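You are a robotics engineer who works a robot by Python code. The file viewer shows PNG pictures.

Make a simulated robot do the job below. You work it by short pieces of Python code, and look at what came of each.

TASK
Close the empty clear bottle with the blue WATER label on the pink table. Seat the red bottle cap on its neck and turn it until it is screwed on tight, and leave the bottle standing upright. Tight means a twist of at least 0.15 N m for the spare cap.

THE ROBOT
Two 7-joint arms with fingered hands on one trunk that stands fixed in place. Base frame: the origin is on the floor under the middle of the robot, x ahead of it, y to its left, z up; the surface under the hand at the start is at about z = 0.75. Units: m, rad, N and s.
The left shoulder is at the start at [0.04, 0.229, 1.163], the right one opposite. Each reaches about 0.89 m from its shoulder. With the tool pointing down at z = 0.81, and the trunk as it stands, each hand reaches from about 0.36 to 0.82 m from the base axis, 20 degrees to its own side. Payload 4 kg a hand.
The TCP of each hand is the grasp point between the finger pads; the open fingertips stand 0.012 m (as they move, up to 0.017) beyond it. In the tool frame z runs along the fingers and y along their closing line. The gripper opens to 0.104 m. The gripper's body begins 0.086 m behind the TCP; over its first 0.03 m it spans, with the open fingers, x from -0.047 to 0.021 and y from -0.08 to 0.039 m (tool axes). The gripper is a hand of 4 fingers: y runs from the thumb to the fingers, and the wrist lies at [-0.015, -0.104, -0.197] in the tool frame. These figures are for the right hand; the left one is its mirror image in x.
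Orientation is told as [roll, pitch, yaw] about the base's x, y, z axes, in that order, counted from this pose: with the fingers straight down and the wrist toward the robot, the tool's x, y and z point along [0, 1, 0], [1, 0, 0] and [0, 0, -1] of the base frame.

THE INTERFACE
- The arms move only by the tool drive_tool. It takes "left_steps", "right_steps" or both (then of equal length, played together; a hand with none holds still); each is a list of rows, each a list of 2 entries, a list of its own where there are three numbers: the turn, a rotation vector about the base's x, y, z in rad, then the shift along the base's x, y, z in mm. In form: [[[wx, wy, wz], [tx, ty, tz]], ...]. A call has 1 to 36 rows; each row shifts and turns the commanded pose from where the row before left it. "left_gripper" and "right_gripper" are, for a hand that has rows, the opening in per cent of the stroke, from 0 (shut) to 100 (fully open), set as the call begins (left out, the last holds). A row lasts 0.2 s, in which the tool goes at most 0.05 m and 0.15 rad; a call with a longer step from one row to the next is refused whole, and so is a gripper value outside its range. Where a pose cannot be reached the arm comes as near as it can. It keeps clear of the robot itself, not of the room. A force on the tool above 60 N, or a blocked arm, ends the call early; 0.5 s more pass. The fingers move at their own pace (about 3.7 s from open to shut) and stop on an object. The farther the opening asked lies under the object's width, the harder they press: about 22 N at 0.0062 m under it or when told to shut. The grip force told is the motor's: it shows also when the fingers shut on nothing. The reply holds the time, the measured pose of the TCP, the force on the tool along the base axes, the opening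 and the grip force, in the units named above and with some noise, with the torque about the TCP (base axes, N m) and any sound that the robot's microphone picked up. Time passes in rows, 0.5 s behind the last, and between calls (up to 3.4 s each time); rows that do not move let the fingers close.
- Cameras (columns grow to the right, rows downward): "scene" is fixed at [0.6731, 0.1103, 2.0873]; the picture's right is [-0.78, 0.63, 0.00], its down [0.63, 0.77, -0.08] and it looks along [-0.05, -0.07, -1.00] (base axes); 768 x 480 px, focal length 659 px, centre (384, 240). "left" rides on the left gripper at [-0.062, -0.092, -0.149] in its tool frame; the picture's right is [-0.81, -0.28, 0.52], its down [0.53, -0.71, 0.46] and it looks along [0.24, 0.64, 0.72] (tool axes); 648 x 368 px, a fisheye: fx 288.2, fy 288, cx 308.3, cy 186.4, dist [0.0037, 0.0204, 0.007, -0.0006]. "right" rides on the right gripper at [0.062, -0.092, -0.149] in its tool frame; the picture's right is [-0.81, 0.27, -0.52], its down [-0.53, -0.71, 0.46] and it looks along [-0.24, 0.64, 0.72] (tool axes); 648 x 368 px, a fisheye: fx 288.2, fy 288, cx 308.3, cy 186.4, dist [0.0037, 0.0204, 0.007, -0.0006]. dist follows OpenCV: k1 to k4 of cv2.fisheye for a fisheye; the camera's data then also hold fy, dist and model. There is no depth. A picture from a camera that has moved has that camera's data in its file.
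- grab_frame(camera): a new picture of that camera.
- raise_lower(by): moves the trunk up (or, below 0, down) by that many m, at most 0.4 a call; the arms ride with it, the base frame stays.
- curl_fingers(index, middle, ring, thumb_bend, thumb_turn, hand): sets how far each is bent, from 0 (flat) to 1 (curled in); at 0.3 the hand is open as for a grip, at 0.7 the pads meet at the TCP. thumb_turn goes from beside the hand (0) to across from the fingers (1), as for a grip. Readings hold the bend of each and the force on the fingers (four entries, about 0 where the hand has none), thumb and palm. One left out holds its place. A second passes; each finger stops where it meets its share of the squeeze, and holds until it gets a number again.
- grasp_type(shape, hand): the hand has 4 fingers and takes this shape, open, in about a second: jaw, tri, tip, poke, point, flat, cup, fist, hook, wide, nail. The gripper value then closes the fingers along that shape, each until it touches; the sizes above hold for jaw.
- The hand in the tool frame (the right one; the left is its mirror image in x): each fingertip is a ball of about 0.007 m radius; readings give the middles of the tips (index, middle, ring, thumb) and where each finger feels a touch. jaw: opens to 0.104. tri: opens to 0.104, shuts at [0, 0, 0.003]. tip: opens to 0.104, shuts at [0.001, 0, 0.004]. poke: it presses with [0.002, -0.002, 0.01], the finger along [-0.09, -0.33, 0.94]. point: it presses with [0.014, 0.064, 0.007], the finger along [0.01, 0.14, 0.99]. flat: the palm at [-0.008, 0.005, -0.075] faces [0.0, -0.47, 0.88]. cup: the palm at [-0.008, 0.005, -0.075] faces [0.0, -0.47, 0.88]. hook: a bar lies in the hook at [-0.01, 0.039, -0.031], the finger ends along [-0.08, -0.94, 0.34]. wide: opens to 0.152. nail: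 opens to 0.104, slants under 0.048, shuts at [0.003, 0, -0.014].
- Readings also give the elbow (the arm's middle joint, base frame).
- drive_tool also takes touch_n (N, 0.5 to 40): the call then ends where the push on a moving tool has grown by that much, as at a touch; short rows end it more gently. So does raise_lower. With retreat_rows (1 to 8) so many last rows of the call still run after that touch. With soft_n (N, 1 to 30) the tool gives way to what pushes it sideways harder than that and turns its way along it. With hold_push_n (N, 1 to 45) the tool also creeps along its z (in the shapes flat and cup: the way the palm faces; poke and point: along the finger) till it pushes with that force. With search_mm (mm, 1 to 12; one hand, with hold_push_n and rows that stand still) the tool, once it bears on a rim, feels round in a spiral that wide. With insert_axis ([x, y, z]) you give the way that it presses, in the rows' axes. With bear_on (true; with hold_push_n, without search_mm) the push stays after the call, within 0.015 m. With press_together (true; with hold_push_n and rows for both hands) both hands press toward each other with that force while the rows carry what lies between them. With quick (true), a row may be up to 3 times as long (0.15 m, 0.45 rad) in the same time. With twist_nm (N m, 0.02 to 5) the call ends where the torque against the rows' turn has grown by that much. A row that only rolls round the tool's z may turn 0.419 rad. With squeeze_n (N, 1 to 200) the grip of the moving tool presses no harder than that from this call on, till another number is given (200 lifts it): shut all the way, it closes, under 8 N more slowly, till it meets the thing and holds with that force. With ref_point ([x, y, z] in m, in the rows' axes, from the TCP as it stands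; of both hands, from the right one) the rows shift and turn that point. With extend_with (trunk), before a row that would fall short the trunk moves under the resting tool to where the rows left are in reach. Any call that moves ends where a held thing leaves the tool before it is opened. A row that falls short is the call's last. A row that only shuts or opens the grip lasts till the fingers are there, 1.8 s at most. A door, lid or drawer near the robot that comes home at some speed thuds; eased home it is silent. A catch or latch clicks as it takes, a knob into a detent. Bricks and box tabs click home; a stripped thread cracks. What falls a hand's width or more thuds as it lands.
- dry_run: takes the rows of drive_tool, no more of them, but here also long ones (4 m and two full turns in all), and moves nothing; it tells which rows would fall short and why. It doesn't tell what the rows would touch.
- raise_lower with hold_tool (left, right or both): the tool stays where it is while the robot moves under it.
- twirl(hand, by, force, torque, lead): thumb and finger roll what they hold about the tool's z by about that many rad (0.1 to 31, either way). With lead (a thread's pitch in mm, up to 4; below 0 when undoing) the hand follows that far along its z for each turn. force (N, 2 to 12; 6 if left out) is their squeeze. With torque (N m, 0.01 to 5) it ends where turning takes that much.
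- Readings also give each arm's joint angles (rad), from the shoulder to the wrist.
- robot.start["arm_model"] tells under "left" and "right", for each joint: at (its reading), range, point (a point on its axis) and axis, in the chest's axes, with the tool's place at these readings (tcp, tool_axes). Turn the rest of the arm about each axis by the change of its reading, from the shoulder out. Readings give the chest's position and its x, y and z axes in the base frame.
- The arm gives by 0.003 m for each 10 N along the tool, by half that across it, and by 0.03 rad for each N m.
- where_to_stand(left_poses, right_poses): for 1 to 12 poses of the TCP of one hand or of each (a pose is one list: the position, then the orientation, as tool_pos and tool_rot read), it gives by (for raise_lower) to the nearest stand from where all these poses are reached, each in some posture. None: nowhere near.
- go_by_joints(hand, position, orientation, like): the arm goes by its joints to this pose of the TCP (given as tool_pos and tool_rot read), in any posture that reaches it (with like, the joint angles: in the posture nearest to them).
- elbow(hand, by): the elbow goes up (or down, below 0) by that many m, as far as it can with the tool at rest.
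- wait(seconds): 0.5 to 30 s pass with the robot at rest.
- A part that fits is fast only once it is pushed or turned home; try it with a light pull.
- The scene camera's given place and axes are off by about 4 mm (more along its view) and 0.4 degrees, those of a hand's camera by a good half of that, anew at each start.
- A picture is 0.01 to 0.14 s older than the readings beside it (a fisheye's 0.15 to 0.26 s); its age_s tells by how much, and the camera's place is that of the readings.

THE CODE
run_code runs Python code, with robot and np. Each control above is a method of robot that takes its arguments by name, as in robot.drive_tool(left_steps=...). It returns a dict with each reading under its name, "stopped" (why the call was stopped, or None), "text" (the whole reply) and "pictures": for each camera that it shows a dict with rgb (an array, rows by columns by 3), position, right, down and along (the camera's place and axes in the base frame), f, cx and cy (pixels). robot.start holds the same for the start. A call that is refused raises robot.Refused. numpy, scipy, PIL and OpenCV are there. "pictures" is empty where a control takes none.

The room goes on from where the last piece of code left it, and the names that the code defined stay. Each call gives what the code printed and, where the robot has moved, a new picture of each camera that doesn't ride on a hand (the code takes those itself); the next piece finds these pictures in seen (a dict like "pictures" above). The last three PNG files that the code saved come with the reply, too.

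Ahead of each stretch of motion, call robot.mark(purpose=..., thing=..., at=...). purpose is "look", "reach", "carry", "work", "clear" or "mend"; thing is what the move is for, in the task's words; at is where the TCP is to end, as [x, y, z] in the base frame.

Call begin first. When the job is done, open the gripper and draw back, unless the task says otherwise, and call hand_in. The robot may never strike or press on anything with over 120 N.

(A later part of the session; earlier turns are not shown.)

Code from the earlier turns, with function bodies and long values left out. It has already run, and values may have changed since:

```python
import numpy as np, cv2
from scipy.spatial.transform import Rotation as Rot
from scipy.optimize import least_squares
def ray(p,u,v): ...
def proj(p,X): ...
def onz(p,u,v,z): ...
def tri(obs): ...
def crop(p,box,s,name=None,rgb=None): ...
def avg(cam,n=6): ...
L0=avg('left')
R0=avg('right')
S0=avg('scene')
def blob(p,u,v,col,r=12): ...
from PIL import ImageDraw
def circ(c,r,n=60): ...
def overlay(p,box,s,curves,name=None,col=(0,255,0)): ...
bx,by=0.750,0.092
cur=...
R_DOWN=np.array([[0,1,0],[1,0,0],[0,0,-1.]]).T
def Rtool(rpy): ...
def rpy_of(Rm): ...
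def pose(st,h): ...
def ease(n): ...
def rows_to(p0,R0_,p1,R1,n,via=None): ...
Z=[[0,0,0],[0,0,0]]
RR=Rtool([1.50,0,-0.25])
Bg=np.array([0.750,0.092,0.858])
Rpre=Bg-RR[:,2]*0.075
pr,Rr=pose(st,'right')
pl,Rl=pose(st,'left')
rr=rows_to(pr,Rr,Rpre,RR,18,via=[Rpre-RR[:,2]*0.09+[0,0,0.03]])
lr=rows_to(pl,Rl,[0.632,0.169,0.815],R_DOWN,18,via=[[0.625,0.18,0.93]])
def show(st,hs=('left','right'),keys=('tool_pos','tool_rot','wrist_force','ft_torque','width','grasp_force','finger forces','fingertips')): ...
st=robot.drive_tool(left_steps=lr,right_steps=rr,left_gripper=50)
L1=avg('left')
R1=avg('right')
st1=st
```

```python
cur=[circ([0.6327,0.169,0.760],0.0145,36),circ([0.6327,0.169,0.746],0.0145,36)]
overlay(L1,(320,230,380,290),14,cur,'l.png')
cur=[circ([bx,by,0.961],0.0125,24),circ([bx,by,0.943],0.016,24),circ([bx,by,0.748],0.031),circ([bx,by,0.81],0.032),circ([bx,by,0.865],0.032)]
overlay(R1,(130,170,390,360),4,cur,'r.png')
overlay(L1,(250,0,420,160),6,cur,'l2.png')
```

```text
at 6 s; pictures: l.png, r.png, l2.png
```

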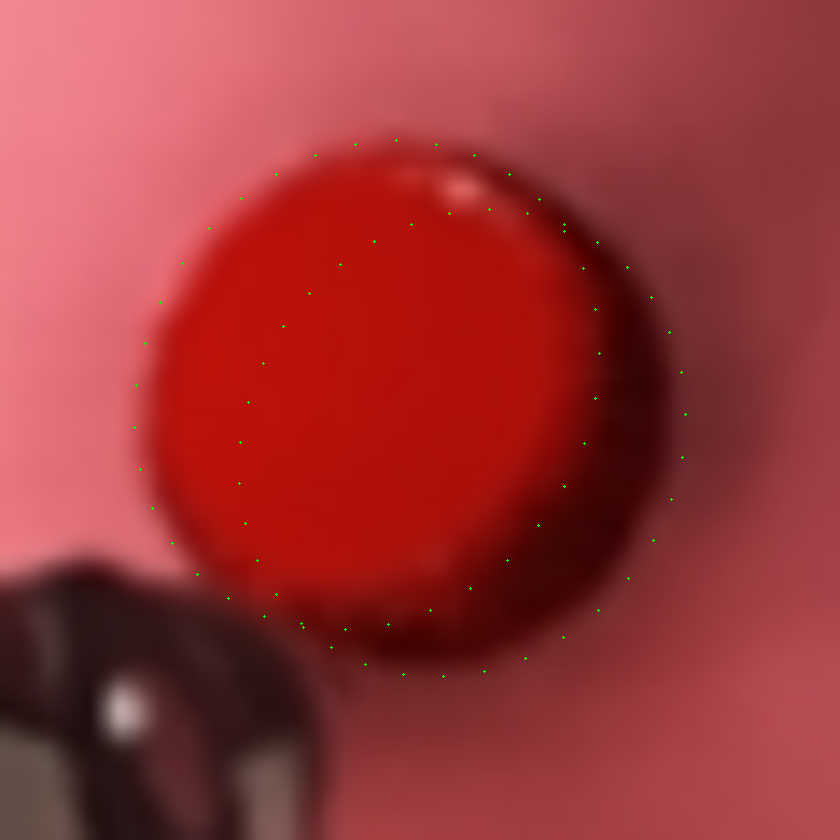

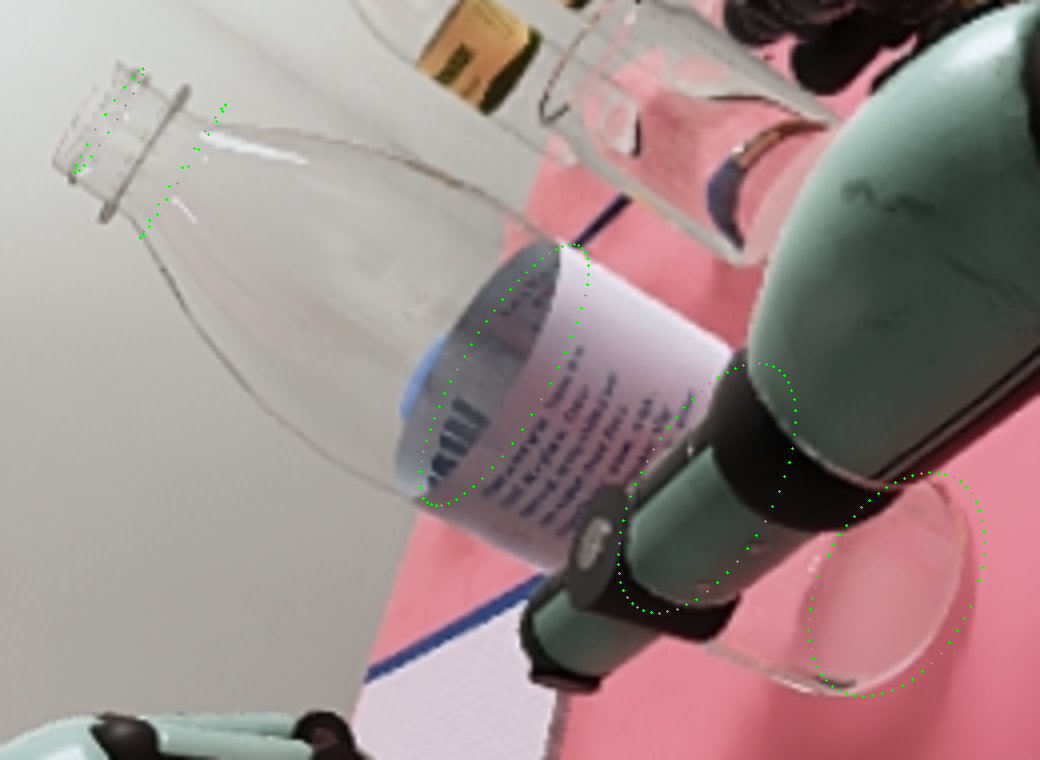

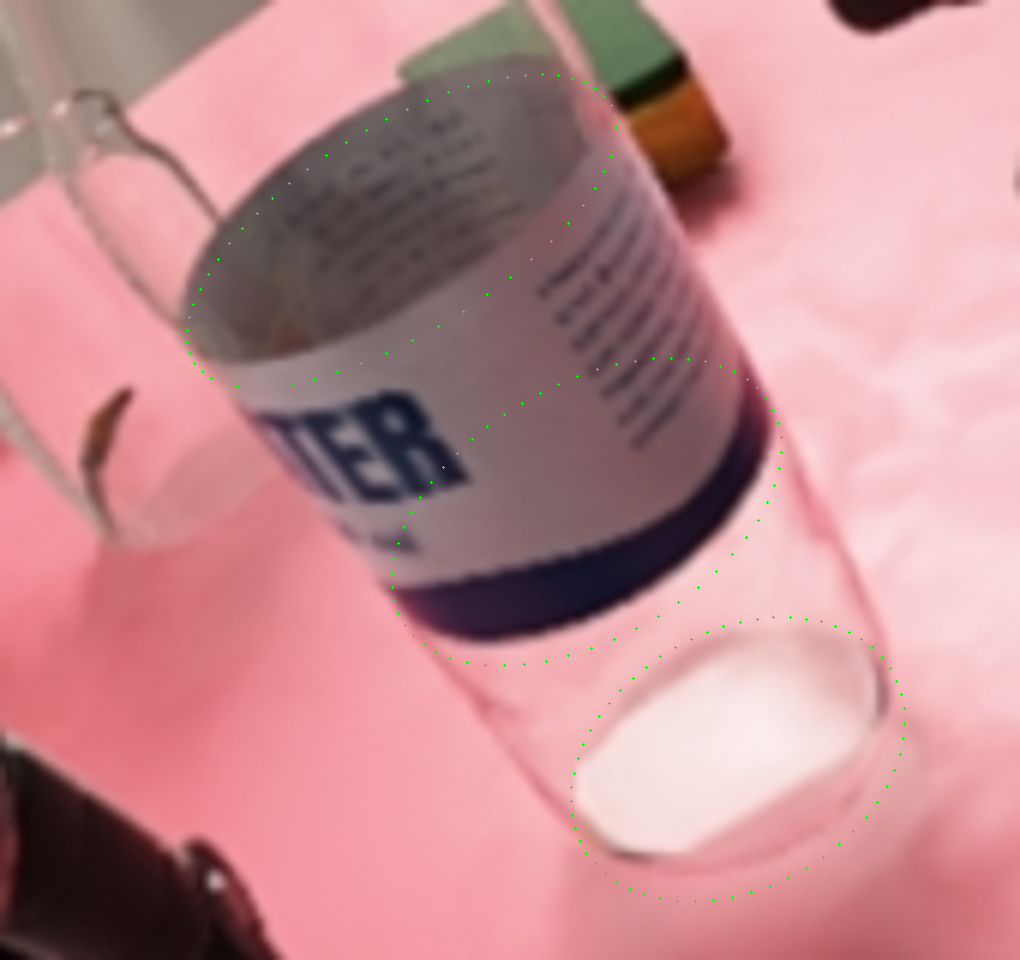

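```python
def corr(p,c):
    M=np.c_[p['right'],p['down'],p['along']]; M2=M@Rot.from_rotvec(c[3:]).as_matrix()
    q=dict(p); q['position']=np.array(p['position'])+M@c[:3]; q['right'],q['down'],q['along']=M2.T; return q
pics={'S0':(S0,0),'L0':(L0,1),'R0':(R0,2),'L1':(L1,1),'R1':(R1,2)}
pts={'cap':[('S0',417.9,306.9),('L0',410+277/6,90+893/6),('R0',30+123/7,60+838/7),('L1',320+368/14,230+378/14)],
'y1':[('S0',293,202),('L0',558,129),('R0',209,249.5),('L1',577,26.5),('R1',540,121.5)],
'y2':[('S0',249,240.5),('L0',520.5,98.5),('R0',233,200)],
'b1':[('S0',242.5,183.5),('L0',566.5,92.5),('R0',264,249)],
'pad':[('S0',371,391),('L0',386,191.5),('R0',86.5,104.5)],
'ylid':[('S0',331,439),('L0',353,153),('R0',114.5,59)],
'papc':[('S0',321,207),('L0',558.5,153),('R0',179,256.5),('L1',584,71),('R1',497.5,138)],
'papd':[('S0',249,264.5),('L0',500.5,101.5),('R0',223.5,181.5)]}
axis_obs={'mouth':[('S0',341.6,316.4),('R0',30+622/7,60+133/7),('R1',130+88/4,170+112/4)],
'flange':[('L0',410+195/6,90+145/6),('R1',130+146/4,170+154/4)]}
lab=[('L1',250+x/6,y/6) for x,y in [(183,310),(240,362),(330,345),(450,285),(540,210),(500,57),(400,90),(300,152),(225,225)]]+[('R1',130+x/4,170+y/4) for x,y in [(558,260),(545,330),(500,410),(450,470),(410,492),(455,327),(500,270),(540,240)]]+[('R0',30+x/7,60+y/7) for x,y in [(610,328),(610,543),(520,358),(700,362),(520,515),(700,505)]]+[('L0',410+x/6,90+y/6) for x,y in [(245,233),(235,411),(170,265),(320,262),(330,365)]]
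names=list(pts)
x0=np.r_[np.zeros(18),[0.75,0.092,0.967,0.952,0.871,0.032],np.concatenate([tri([(pics[a][0],u,v) for a,u,v in pts[n]])[0] for n in names])]
sig=np.r_[[.003,.003,.006,.005,.005,.005],[.0018]*3,[.003]*3,[.0018]*3,[.003]*3]
def res(x):
    P={k:corr(p,x[6*i:6*i+6]) for k,(p,i) in pics.items()}; r=list(x[:18]/sig)
    b=x[18:24]
    for n,z in (('mouth',b[2]),('flange',b[3])):
        for a,u,v in axis_obs[n]: r+=list((proj(P[a],[b[0],b[1],z])[0]-[u,v])/0.5)
    for a,u,v in lab:
        q=proj(P[a],circ([b[0],b[1],b[4]],b[5],720)); d=np.linalg.norm(q-[u,v],axis=1); i=min(d.argmin(),718); t=q[i+1]-q[i]; t/=np.linalg.norm(t); e=q[i]-[u,v]; r.append((t[0]*e[1]-t[1]*e[0])/0.6)
    for j,n in enumerate(names):
        for a,u,v in pts[n]: r+=list((proj(P[a],x[24+3*j:27+3*j])[0]-[u,v])/0.6)
    return np.array(r)
sol=least_squares(res,x0,x_scale=0.001,loss='soft_l1'); x=sol.x
print(x[:18].reshape(3,6));print('bottle',x[18:24])
for j,n in enumerate(names): print(n,x[24+3*j:27+3*j])
print(np.round(sol.fun,1))
CAL={'scene':x[0:6],'left':x[6:12],'right':x[12:18]}
```

```text
[[ 0.0007  0.0169 -0.0003 -0.0081  0.0025 -0.0181]
 [-0.0309  0.0013  0.0057 -0.0076 -0.0002 -0.0319]
 [-0.0142  0.0322  0.0009  0.1214  0.0024  0.0493]]
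bottle [0.765  0.1207 0.9799 0.964  0.8782 0.0334]
cap [0.6452 0.1934 0.771 ]
y1 [ 0.7117 -0.1135  0.8237]
y2 [ 0.8277 -0.1157  0.7903]
b1 [ 0.7695 -0.2135  0.7869]
pad [0.8177 0.2628 0.7962]
ylid [0.9266 0.284  0.8283]
papc [ 0.6779 -0.0723  0.8497]
papd [ 0.8574 -0.0783  0.7841]
[   0.2    5.6   -0.    -1.6    0.5   -3.6  -17.2    0.7    3.2   -2.5
   -0.1  -10.6   -7.9   17.9    0.5   40.5    0.8   16.4   -0.1    6.4
    6.2  -13.5    0.8    0.2    0.3   -0.1    0.4   -0.7    0.2    0.3
    1.3    2.9    5.3    0.4   -0.1    0.2    0.5   -4.    -8.9   -8.6
   -6.5   -2.4   -1.7   -0.4    1.4   -4.    -0.6   -2.6   -1.5    0.
    2.1   -3.7    5.6   -1.6   -2.1    3.1    0.3   -0.5   -1.4    3.9
   -0.9    5.6   -0.1   -5.9    1.5    1.1    0.9  -12.5   -0.1  -21.7
   -1.   -57.3   10.2    0.6   -0.5   -0.8   -0.1    0.6   -0.3   -0.5
    0.3    0.1    0.3    4.8    1.6   -1.    -0.2   -0.3   -2.7   -8.3
   -1.6    2.4    1.    -0.1   -1.6   -5.4    0.3   16.2   -2.3   -0.1
    0.3  -30.8    0.4  -41.4    0.1 -128.4    0.4   66.2   -0.4   -0.2
   -0.3   -1.1   -1.9    0.6]
at 6 s; pictures: none, as the robot has not moved
```

```python
pts['y2'].append(pts['y1'].pop()); pts['papd'].append(pts['papc'].pop())
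x0=np.r_[np.zeros(18),[0.75,0.092,0.967,0.952,0.871,0.032],np.concatenate([tri([(pics[a][0],u,v) for a,u,v in pts[n]])[0] for n in names])]
sol=least_squares(res,x0,x_scale=0.001,loss='soft_l1'); x=sol.x
print(x[:18].reshape(3,6));print('bottle',x[18:24])
for j,n in enumerate(names): print(n,x[24+3*j:27+3*j])
print(np.round(sol.fun,1))
CAL={'scene':x[0:6],'left':x[6:12],'right':x[12:18]}
```

```text
[[ 0.0004 -0.0001 -0.0018  0.0026 -0.      0.0001]
 [ 0.0008 -0.0007 -0.0027 -0.0014  0.0001  0.0016]
 [ 0.0019 -0.0004  0.0003 -0.0012 -0.0006  0.0013]]
bottle [0.7484 0.0899 0.964  0.9497 0.8699 0.031 ]
cap [0.6314 0.1673 0.7608]
y1 [ 0.6943 -0.1556  0.7633]
y2 [ 0.8115 -0.1521  0.7605]
b1 [ 0.7505 -0.2503  0.7637]
pad [0.8105 0.2375 0.7528]
ylid [0.9202 0.2558 0.8003]
papc [ 0.6555 -0.1152  0.7522]
papd [ 0.8428 -0.1147  0.752 ]
[ 0.1 -0.  -0.3  0.5 -0.   0.   0.4 -0.4 -1.5 -0.5  0.   0.5  1.1 -0.2
  0.2 -0.4 -0.2  0.4  0.2  0.3 -0.6 -0.1 -0.1  0.1  1.  -0.1  0.3 -0.5
  0.2 -0.3 -0.2 -0.2  0.5 -0.6 -0.1  0.3  0.5  1.4 -1.  -0.2  0.6  0.9
 -0.4  0.1  0.5 -0.5 -0.9 -0.2  0.2  0.  -0.3 -0.8 -0.5 -0.4  0.1 -0.5
 -0.  -0.1  0.1  0.6  0.  -0.5  0.2 -0.1  0.1  0.5  0.4 -0.8  0.1 -0.8
  0.4  0.4 -0.2 -0.7 -0.4  0.3  0.6  0.9 -0.5  0.1 -0.   0.4  0.2 -0.2
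 -0.1  0.3 -0.8  0.3  1.   0.4 -0.7 -0.4  0.7 -0.  -0.4 -0.2  0.8  0.3
 -0.  -0.9 -1.6  1.3 -0.   0.5 -0.2 -0.5 -0.  -0.2 -0.4 -0.1 -0.1  0.2
 -0.  -0. ]
at 6 s; pictures: none, as the robot has not moved
```

```python
B=np.array([0.7485,0.090]); CAP=np.array([0.6315,0.1675])
pr,Rr=pose(st,'right');pl,Rl=pose(st,'left')
Rg=np.array([B[0],B[1],0.858])+RR[:,2]*0.001
rr=rows_to(pr,RR,Rg,RR,10)
lr=rows_to(pl,R_DOWN,[CAP[0],CAP[1],0.7625],R_DOWN,12)
robot.mark(purpose='reach',thing='red bottle cap (left hand) and WATER bottle (right hand)',at=[CAP[0],CAP[1],0.7625])
st=robot.drive_tool(left_steps=lr,right_steps=rr+[Z]*2,left_gripper=42,right_gripper=85,touch_n=4)
print(st['text'])
L2=avg('left');R2=avg('right');st2=st
crop(L2,(220,120,420,320),5,'l.png');crop(R2,(0,0,648,368),2,'r.png')
```

```text
time_s: 10.4
left_tool_pos: [0.6294, 0.1663, 0.7616]
left_tool_rot: [0.001, 0.002, 0.0]
left_wrist_force: [0.7, 0.3, 0.2]
left_ft_torque: [0.0, 0.01, 0.0]
left_width: 0.0416
left_grasp_force: 0.2
left_shape: tri
left_bend: [0.53, 0.53, 0.95, 0.54, 1.0]
left_finger forces: [0.0, 0.1, 0.1, 0.0, 0.0, 0.0]
left_fingertips: [[-0.0078, 0.0289, 0.0037], [0.0094, 0.0289, 0.004], [0.0246, -0.0069, -0.0557], [0.0004, -0.0293, 0.0031]]
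left_joint angles: [0.899, 0.595, -1.148, 1.553, 0.504, -1.147, 0.956]
left_elbow: [0.2842, 0.4, 0.9849]
right_tool_pos: [0.7482, 0.0918, 0.8566]
right_tool_rot: [1.502, -0.002, -0.243]
right_wrist_force: [-0.4, -0.9, -0.3]
right_ft_torque: [0.02, -0.01, -0.01]
right_width: 0.0868
right_grasp_force: 0.1
right_shape: jaw
right_bend: [0.36, 0.36, 0.36, 0.37, 0.98]
right_finger forces: [0.1, 0.0, 0.0, 0.0, 0.1, 0.0]
right_fingertips: [[0.006, 0.0505, 0.0045], [-0.0104, 0.0512, 0.0038], [-0.0268, 0.0521, 0.0004], [0.0005, -0.0518, 0.003]]
right_joint angles: [1.079, 0.082, -1.595, 0.677, -1.901, -0.374, -1.571]
right_elbow: [0.343, -0.2261, 0.9983]
left joints allow a turn about the tool's z of: [1.745, -1.92]
right joints allow a turn about the tool's z of: [0.524, 0.0]
trunk travel left (down, up): [-0.369, 0.138]
chest position: [0.0157, -0.0005, 1.1624]
chest axes: [[0.9999, 0.0, -0.0138], [0.0, 1.0, 0.0], [0.0138, 0.0, 0.9999]]
at 10 s; pictures: scene, l.png, r.png
```

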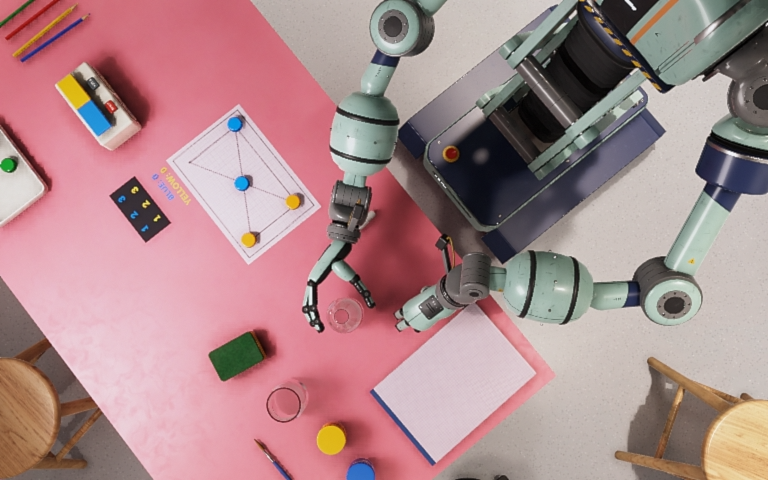

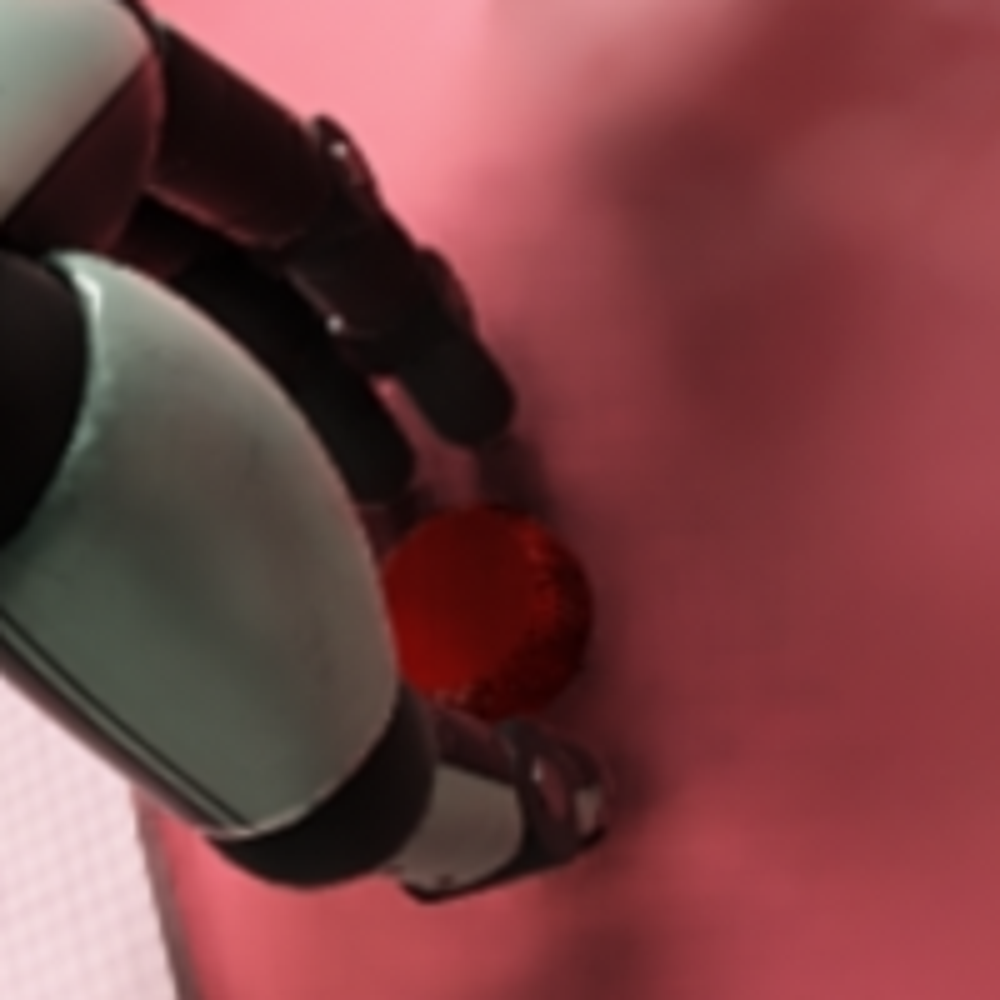

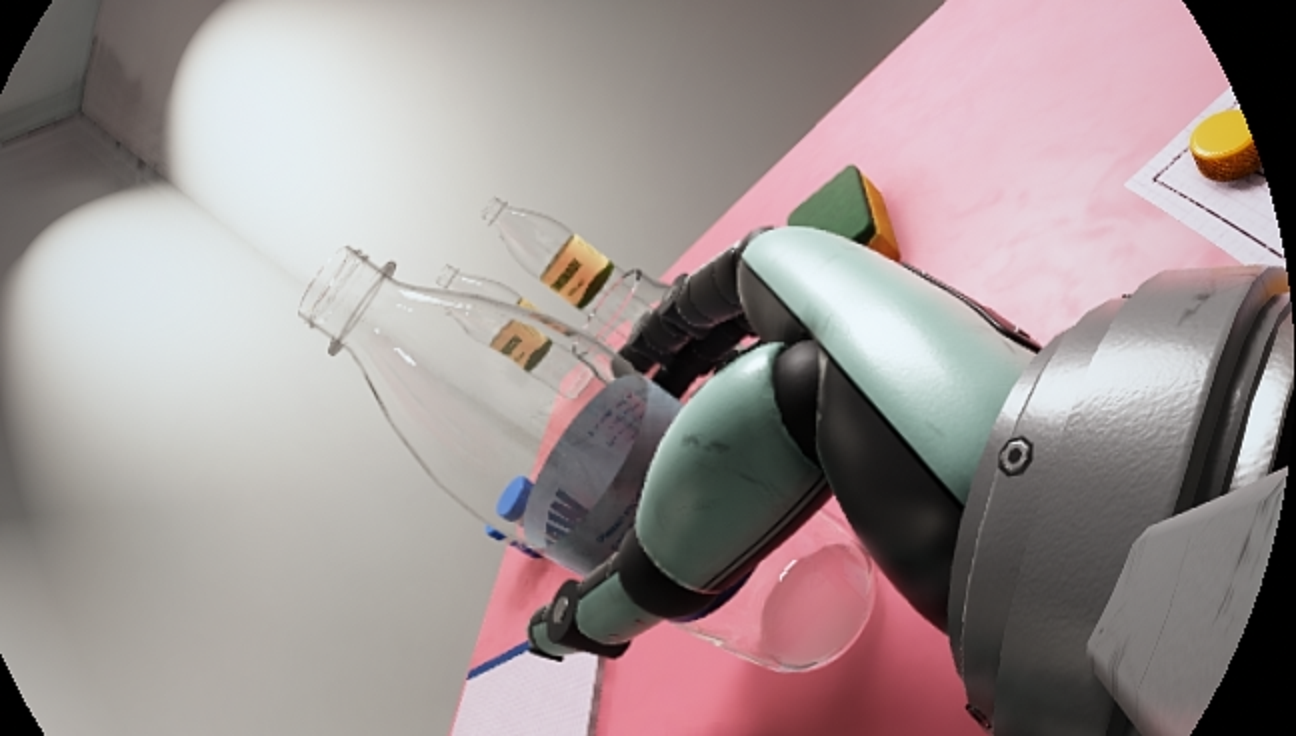

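```python
L2c=corr(L2,CAL['left']);R2c=corr(R2,CAL['right']);L1c=corr(L1,CAL['left'])
CAMT={'left':np.array([-0.062,-0.092,-0.149]),'right':np.array([0.062,-0.092,-0.149])}
pl,Rl=pose(st,'left')
print(L2['position'],pl+Rl@CAMT['left'], L1['position'],pose(st1,'left')[0]+Rl@CAMT['left'])
for i in range(3): print(robot.grab_frame(camera='left')['pictures']['left']['position'])
def ball(p,c,r=0.007):
    d=c-p['position'];d/=np.linalg.norm(d);a=np.cross(d,[0,0,1.]);a/=np.linalg.norm(a);b=np.cross(d,a);t=np.linspace(0,6.28,24)
    return c+r*(np.outer(np.cos(t),a)+np.outer(np.sin(t),b))
tips=[pl+Rl@np.array(t) for t in st['left_fingertips']]
cc=[circ([0.6314,0.1673,0.7608],0.0138,36),circ([0.6314,0.1673,0.748],0.0138,36)]
g=dict(L2c);g['rgb']=(255*(L2['rgb']/255.)**0.6).astype(np.uint8)
overlay(g,(270,180,370,300),8,cc+[ball(L2c,t) for t in tips],'l.png')
overlay(L1c,(320,230,380,290),12,cc,'l1.png')
cur=[circ([*B,0.964],0.0125,24),circ([*B,0.9497],0.016,24),circ([*B,0.748],0.031),circ([*B,0.8699],0.031)]
overlay(R2c,(130,100,450,350),4,cur,'r.png')
```

```text
[0.539  0.1053 0.9125] [0.5377 0.1042 0.9107] [0.5379 0.1087 0.963 ] [0.5387 0.1087 0.9626]
[0.539  0.1053 0.9125]
[0.539  0.1053 0.9125]
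[0.539  0.1053 0.9125]
at 10 s; pictures: l.png, l1.png, r.png
```

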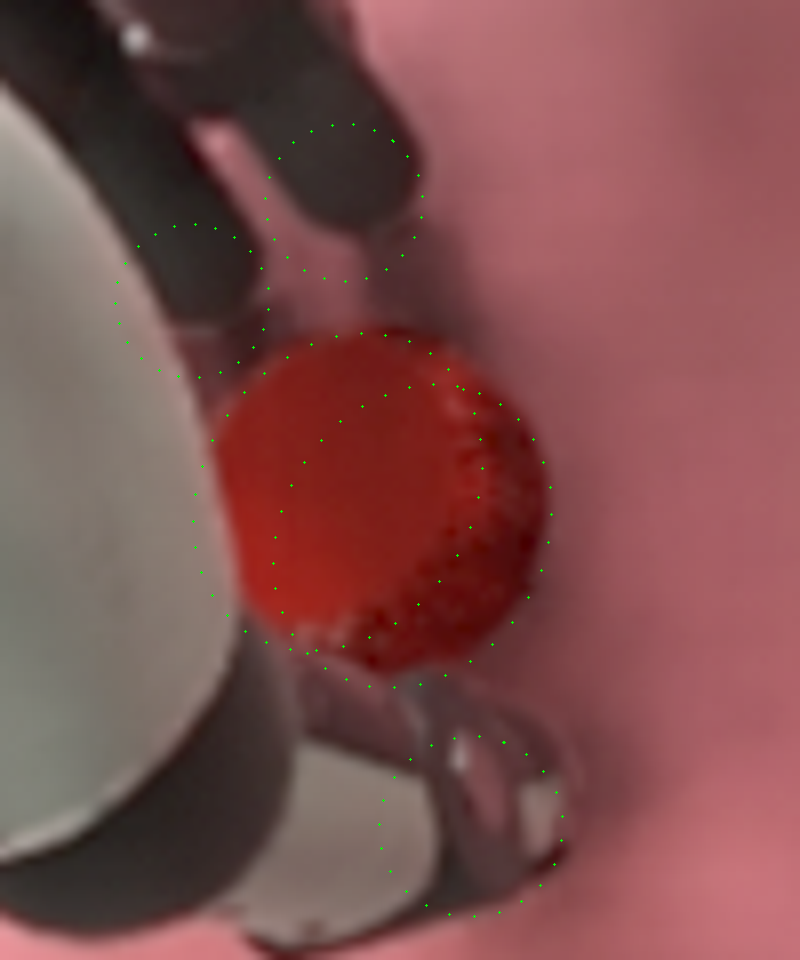

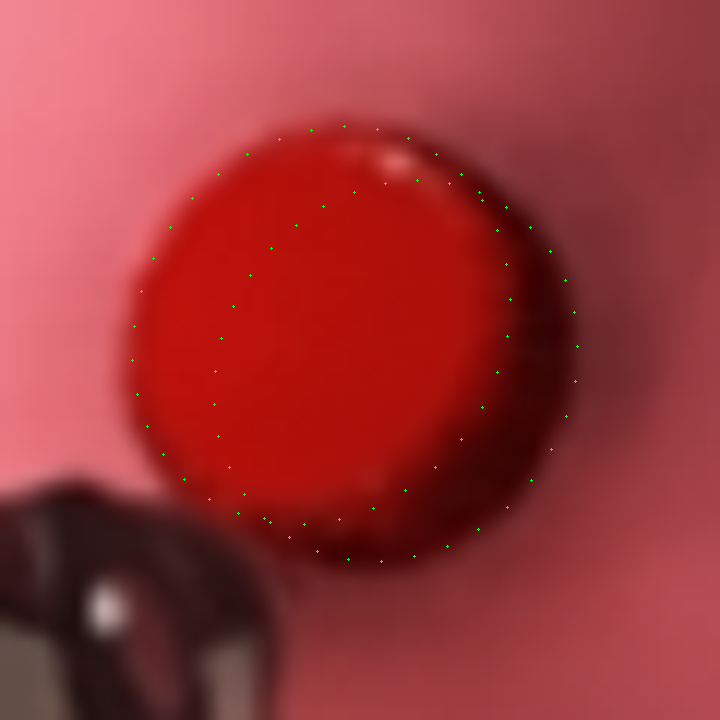

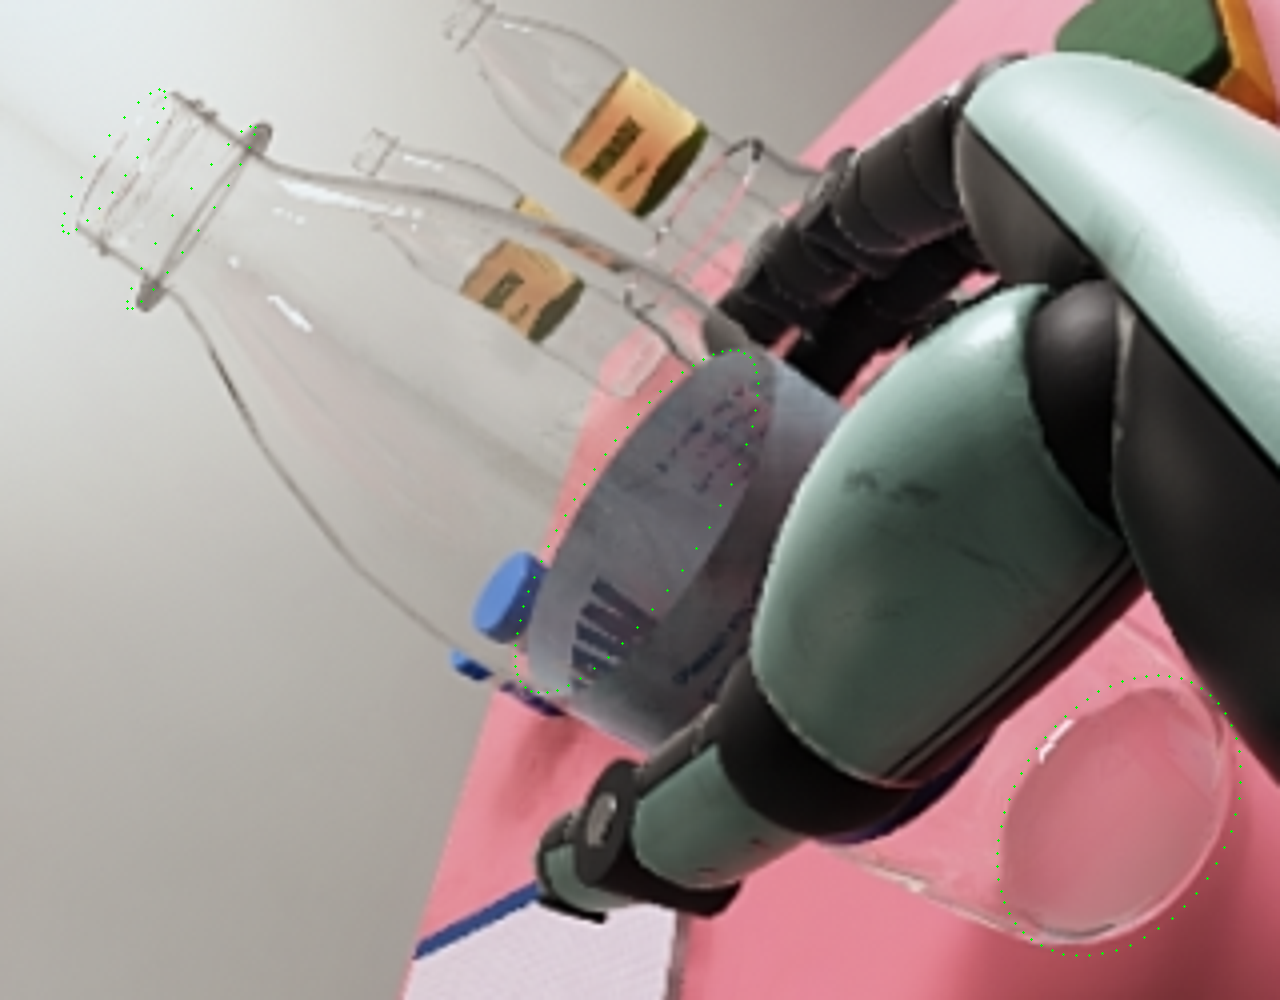

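```python
robot.mark(purpose='reach',thing='red bottle cap',at=[CAP[0],CAP[1],0.7605])
st=robot.drive_tool(left_steps=[[[0,0,0],[0.15,0,-0.5]]]*5+[Z]*2,touch_n=2.5)
show(st,('left',))
```

```text
t 12.2 stopped stopped in row 7 (left hand): the force on the tool changed by as much as was asked; the commanded pose now lies on the row's line, as far along as the tool got
  left tool_pos [0.6299, 0.1659, 0.7613]
  left tool_rot [0.001, 0.003, 0.0]
  left wrist_force [-0.4, 0.5, 0.4]
  left ft_torque [-0.02, 0.0, 0.01]
  left width 0.0434
  left grasp_force 0.0
  left finger forces [0.0, 0.2, 0.1, 0.1, 0.1, 0.0]
  left fingertips [[-0.0074, 0.028, 0.0034], [0.0094, 0.0289, 0.004], [0.0246, -0.0069, -0.0557], [0.0004, -0.0293, 0.0031]]
at 12 s; pictures: scene
```

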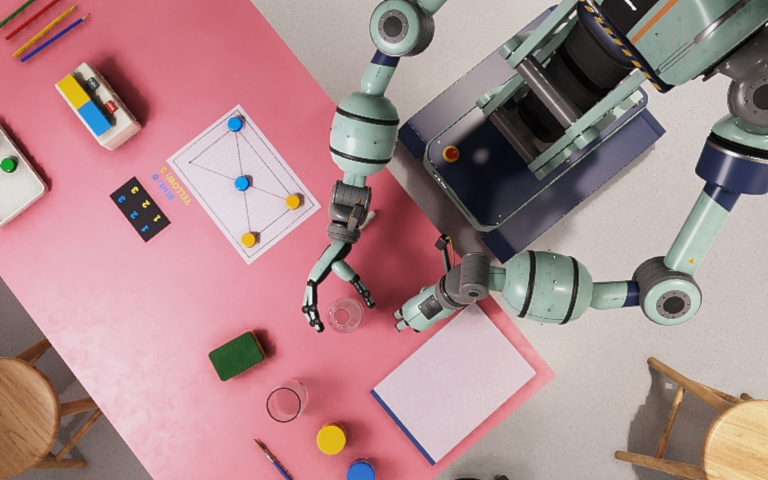

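```python
robot.mark(purpose='reach',thing='red bottle cap (left hand) and WATER bottle (right hand)',at=[CAP[0],CAP[1],0.761])
st=robot.drive_tool(left_steps=[Z]*4,right_steps=[Z]*4,left_gripper=0,right_gripper=0,squeeze_n=12)
print(st['text'])
L3=avg('left');R3=avg('right');S3=avg('scene');st3=st
g=dict(L3);g['rgb']=(255*(L3['rgb']/255.)**0.6).astype(np.uint8)
crop(g,(270,180,370,300),8,'l.png')
overlay(corr(R3,CAL['right']),(130,100,450,350),4,cur,'r.png')
crop(S3,(315,280,435,345),10,'s.png')
```

```text
time_s: 14.5
left_tool_pos: [0.6299, 0.1661, 0.7612]
left_tool_rot: [0.001, 0.002, 0.0]
left_wrist_force: [0.5, -0.1, -0.1]
left_mean force: [-0.18, -0.11, 0.62]
left_ft_torque: [-0.04, 0.02, 0.03]
left_width: 0.0204
left_grasp_force: 8.6
left_shape: tri
left_bend: [0.64, 0.61, 1.0, 0.61, 1.0]
left_finger forces: [3.1, 5.0, 0.0, 0.1, 8.8, 0.1]
left_fingertips: [[-0.0086, 0.0149, 0.0041], [0.0087, 0.019, 0.0038], [0.0256, -0.0049, -0.0642], [-0.0001, -0.0198, 0.0038]]
left_touch: [[-0.005, 0.0111, 0.0044], [0.0079, 0.0135, 0.0039], -, [0.0003, -0.015, 0.0043]]
left_joint angles: [0.899, 0.593, -1.148, 1.55, 0.504, -1.145, 0.956]
left_elbow: [0.2856, 0.3971, 0.9843]
right_tool_pos: [0.7482, 0.0916, 0.8566]
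right_tool_rot: [1.502, -0.002, -0.243]
right_wrist_force: [-0.2, 0.9, 0.3]
right_mean force: [-0.06, 0.11, 0.16]
right_ft_torque: [-0.02, -0.03, -0.01]
right_width: 0.0557
right_grasp_force: 11.9
right_shape: jaw
right_bend: [0.48, 0.48, 0.48, 0.49, 1.0]
right_finger forces: [5.8, 3.3, 1.4, 0.1, 10.3, 0.1]
right_fingertips: [[0.0053, 0.0347, 0.0042], [-0.011, 0.036, 0.0044], [-0.0262, 0.0354, 0.0002], [0.0011, -0.035, 0.0022]]
right_touch: [[0.0065, 0.0316, 0.0021], [-0.0111, 0.0303, 0.002], [-0.0272, 0.0303, 0.0019], [0.0015, -0.0301, 0.0]]
right_joint angles: [1.079, 0.082, -1.595, 0.679, -1.901, -0.374, -1.573]
right_elbow: [0.343, -0.2261, 0.9983]
left joints allow a turn about the tool's z of: [1.745, -1.745]
right joints allow a turn about the tool's z of: [0.524, 0.0]
trunk travel left (down, up): [-0.369, 0.138]
chest position: [0.0156, -0.0005, 1.1624]
chest axes: [[0.9999, 0.0, -0.0137], [0.0, 1.0, 0.0], [0.0137, 0.0, 0.9999]]
at 15 s; pictures: scene, l.png, r.png, s.png
```

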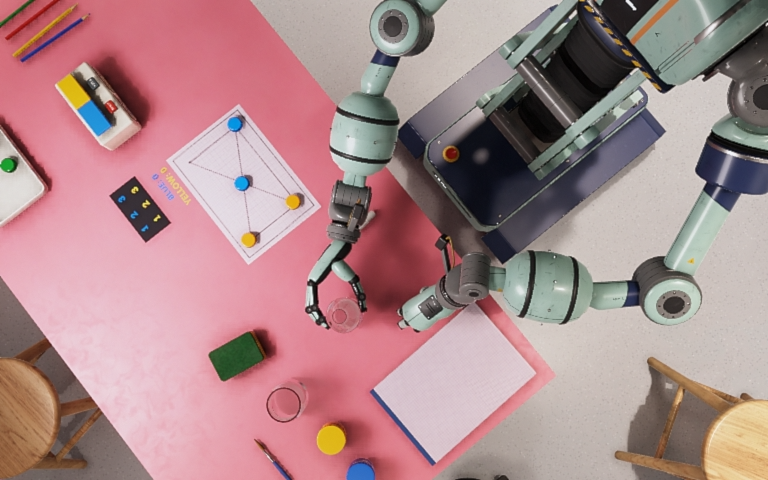

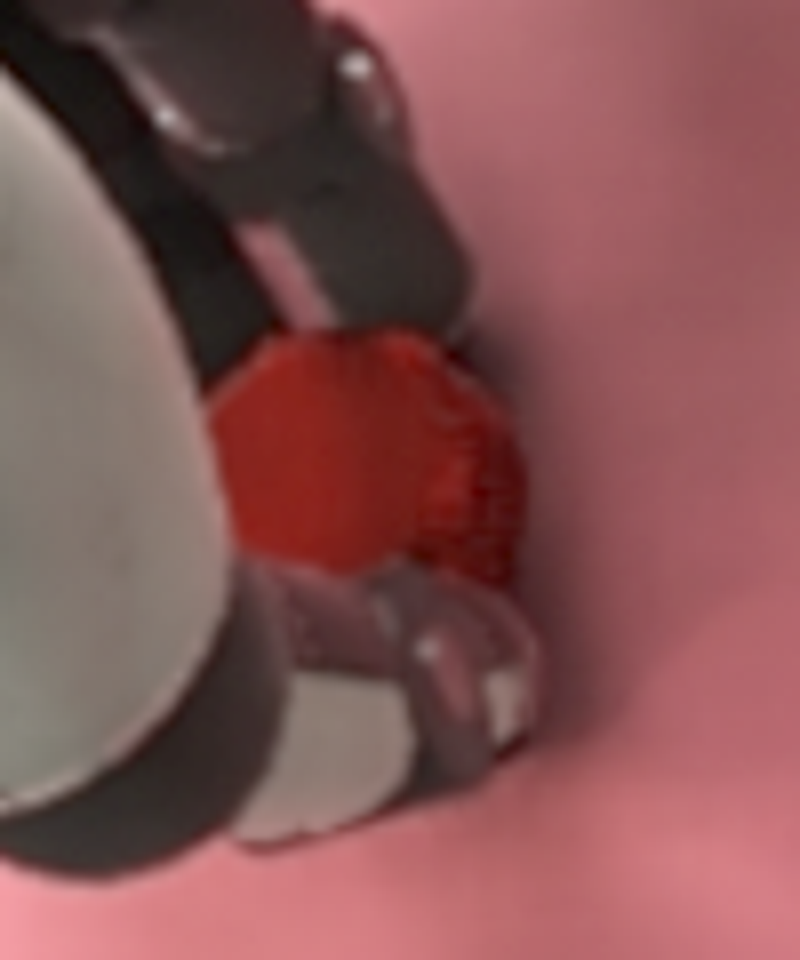

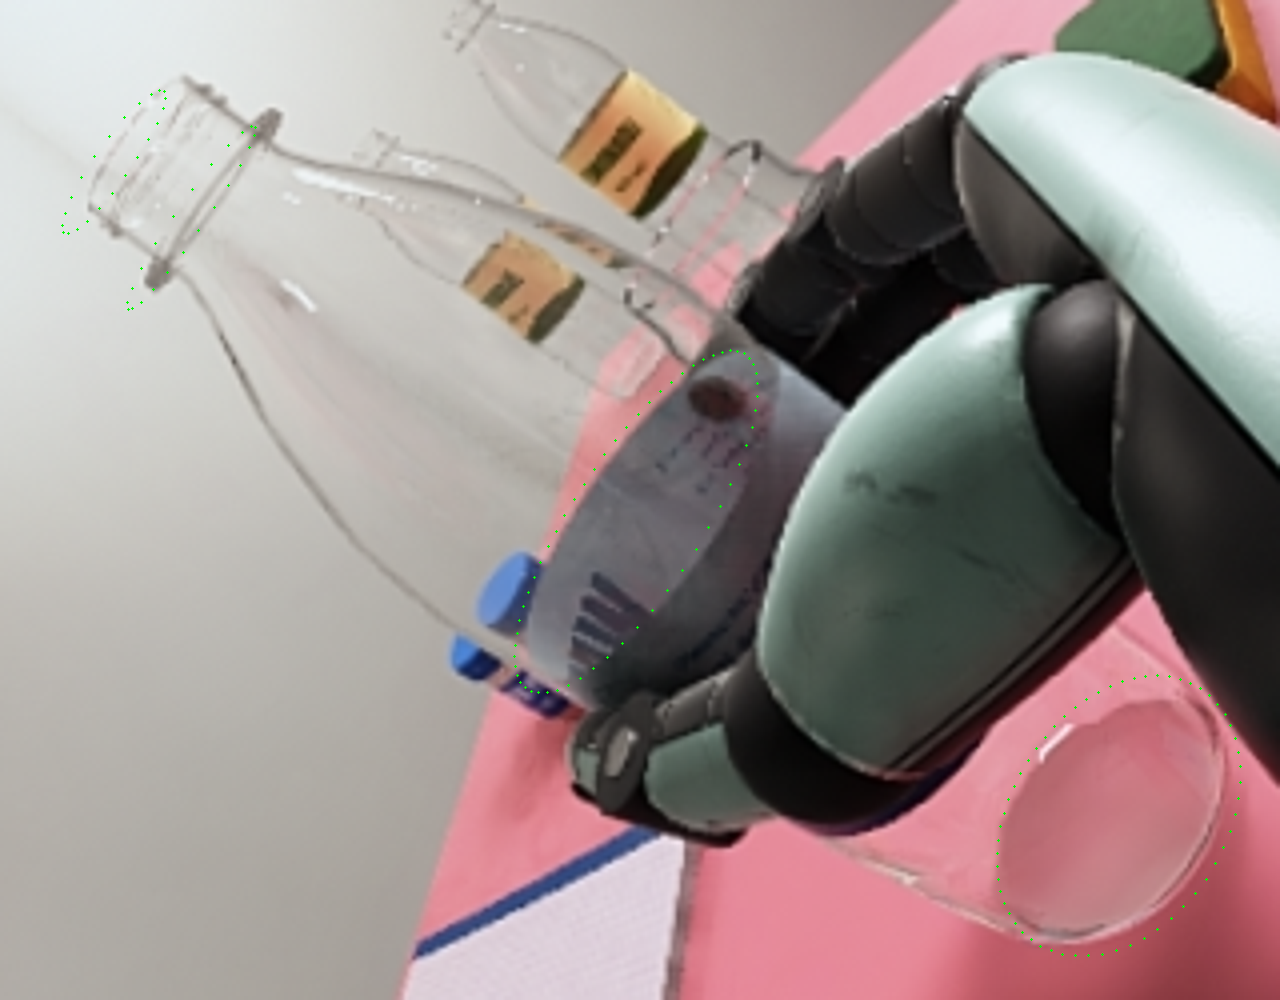

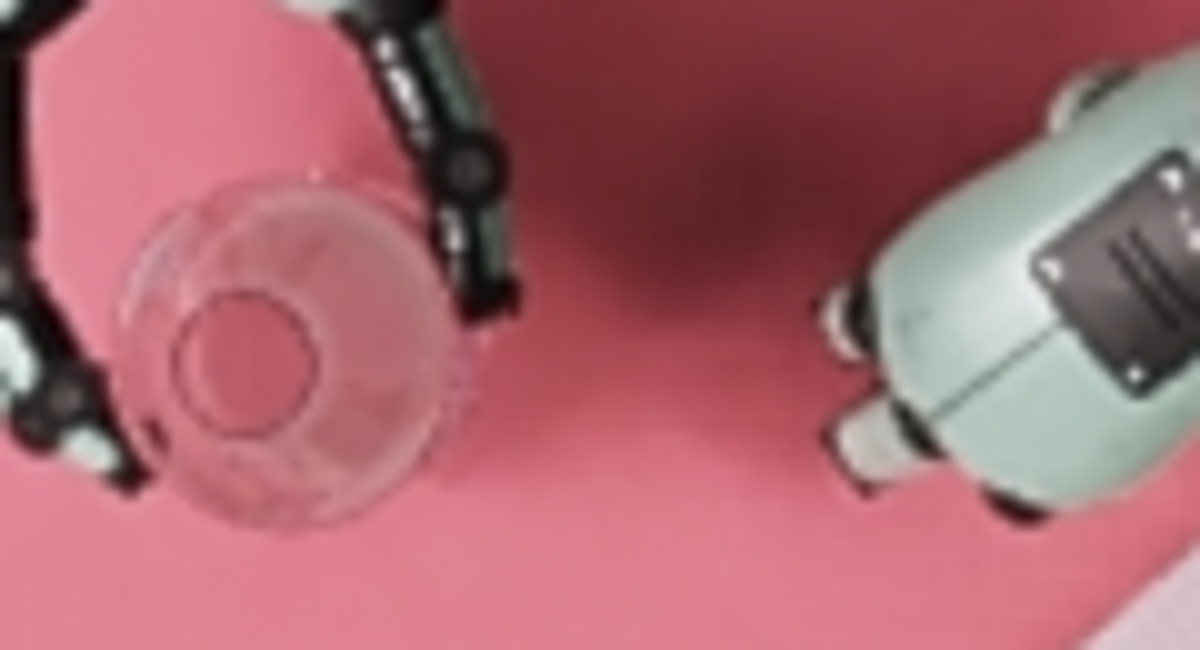

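```python
def ccentre(st):
    T=np.array(st['left_fingertips'])[[0,1,3],:2]
    A=2*(T[1:]-T[0]); b=(T[1:]**2).sum(1)-(T[0]**2).sum(); c=np.linalg.solve(A,b); return c,np.linalg.norm(T[0]-c)
print(ccentre(st))
pl,Rl=pose(st,'left'); RY=Rtool([0,0,0.6])
tgt=np.array([B[0],B[1],0.984])-RY@np.array([0.004,0,0])
lr=rows_to(pl,R_DOWN,tgt,RY,16,via=[[pl[0],pl[1],1.0],[0.67,0.14,1.03]])
w=0.018*np.array([-0.63,-0.776,0])
rr=rows_to([0,0,0],np.eye(3),np.cross(w,[0,0,0.078])+[0,0,-0.0007],Rot.from_rotvec(w).as_matrix(),16)
print(robot.dry_run(left_steps=lr,right_steps=rr)['text'])
robot.mark(purpose='carry',thing='red bottle cap',at=[float(v) for v in tgt])
st=robot.drive_tool(left_steps=lr,right_steps=rr)
print(st['text']);print(ccentre(st))
L4=avg('left');R4=avg('right');st4=st
def gam(p,e=0.6):
    g=dict(p);g['rgb']=(255*(p['rgb']/255.)**e).astype(np.uint8);return g
crop(gam(L4,0.8),(270,180,390,300),8,'l.png')
crop(gam(R4,0.8),(90,60,230,200),7,'r.png')
```

```text
(array([ 0.0042, -0.0004]), np.float64(0.019893275543258603))
every row is in reach
left fingertips at the last pose, as now bent (base frame): [[0.769, 0.088, 0.981], [0.762, 0.105, 0.981], [0.733, 0.105, 1.05], [0.735, 0.076, 0.982]]
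right fingertips at the last pose, as now bent (base frame): [[0.782, 0.088, 0.863], [0.782, 0.086, 0.846], [0.781, 0.081, 0.83], [0.714, 0.104, 0.857]]
time_s: 16.3
left_tool_pos: [0.6515, 0.1505, 0.965]
left_tool_rot: [-0.001, 0.001, 0.257]
left_wrist_force: [-1.6, 0.8, -0.3]
left_ft_torque: [-0.03, 0.03, -0.02]
left_width: 0.0077
left_grasp_force: 0.0
left_shape: tri
left_bend: [0.68, 0.66, 0.96, 0.67, 1.0]
left_finger forces: [0.1, 0.0, 0.0, 0.0, 0.0, 0.0]
left_fingertips: [[-0.0096, 0.0092, 0.0036], [0.009, 0.0127, 0.0043], [0.0245, -0.0065, -0.0568], [-0.0002, -0.0108, 0.003]]
left_joint angles: [1.208, 0.496, -1.023, 1.616, 0.634, -1.658, 1.086]
left_elbow: [0.3399, 0.3703, 1.066]
right_tool_pos: [0.7468, 0.092, 0.857]
right_tool_rot: [1.502, -0.012, -0.241]
right_wrist_force: [-0.3, 0.6, 1.0]
right_ft_torque: [0.0, -0.03, -0.01]
right_width: 0.0557
right_grasp_force: 12.7
right_shape: jaw
right_bend: [0.48, 0.48, 0.48, 0.49, 1.0]
right_finger forces: [5.9, 3.2, 1.4, 0.0, 10.5, 0.0]
right_fingertips: [[0.0053, 0.0347, 0.0042], [-0.011, 0.036, 0.0044], [-0.0262, 0.0354, 0.0002], [0.0011, -0.035, 0.0022]]
right_touch: [[0.0061, 0.0314, 0.0025], [-0.0106, 0.0305, 0.001], [-0.0273, 0.0311, 0.0025], [0.0006, -0.0297, -0.0001]]
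right_joint angles: [1.075, 0.082, -1.597, 0.677, -1.904, -0.382, -1.58]
right_elbow: [0.343, -0.2261, 0.9983]
left joints allow a turn about the tool's z of: [2.094, -1.571]
right joints allow a turn about the tool's z of: [0.524, 0.0]
trunk travel left (down, up): [-0.369, 0.137]
chest position: [0.0157, -0.0007, 1.164]
chest axes: [[0.9999, 0.0, -0.0137], [0.0, 1.0, 0.0005], [0.0137, -0.0005, 0.9999]]
heard: thud
stopped in row 8 (left hand): the held thing left the tool; the commanded pose is now the measured one
(array([0.0014, 0.0021]), np.float64(0.013034468832208244))
at 17 s; pictures: scene, l.png, r.png
```

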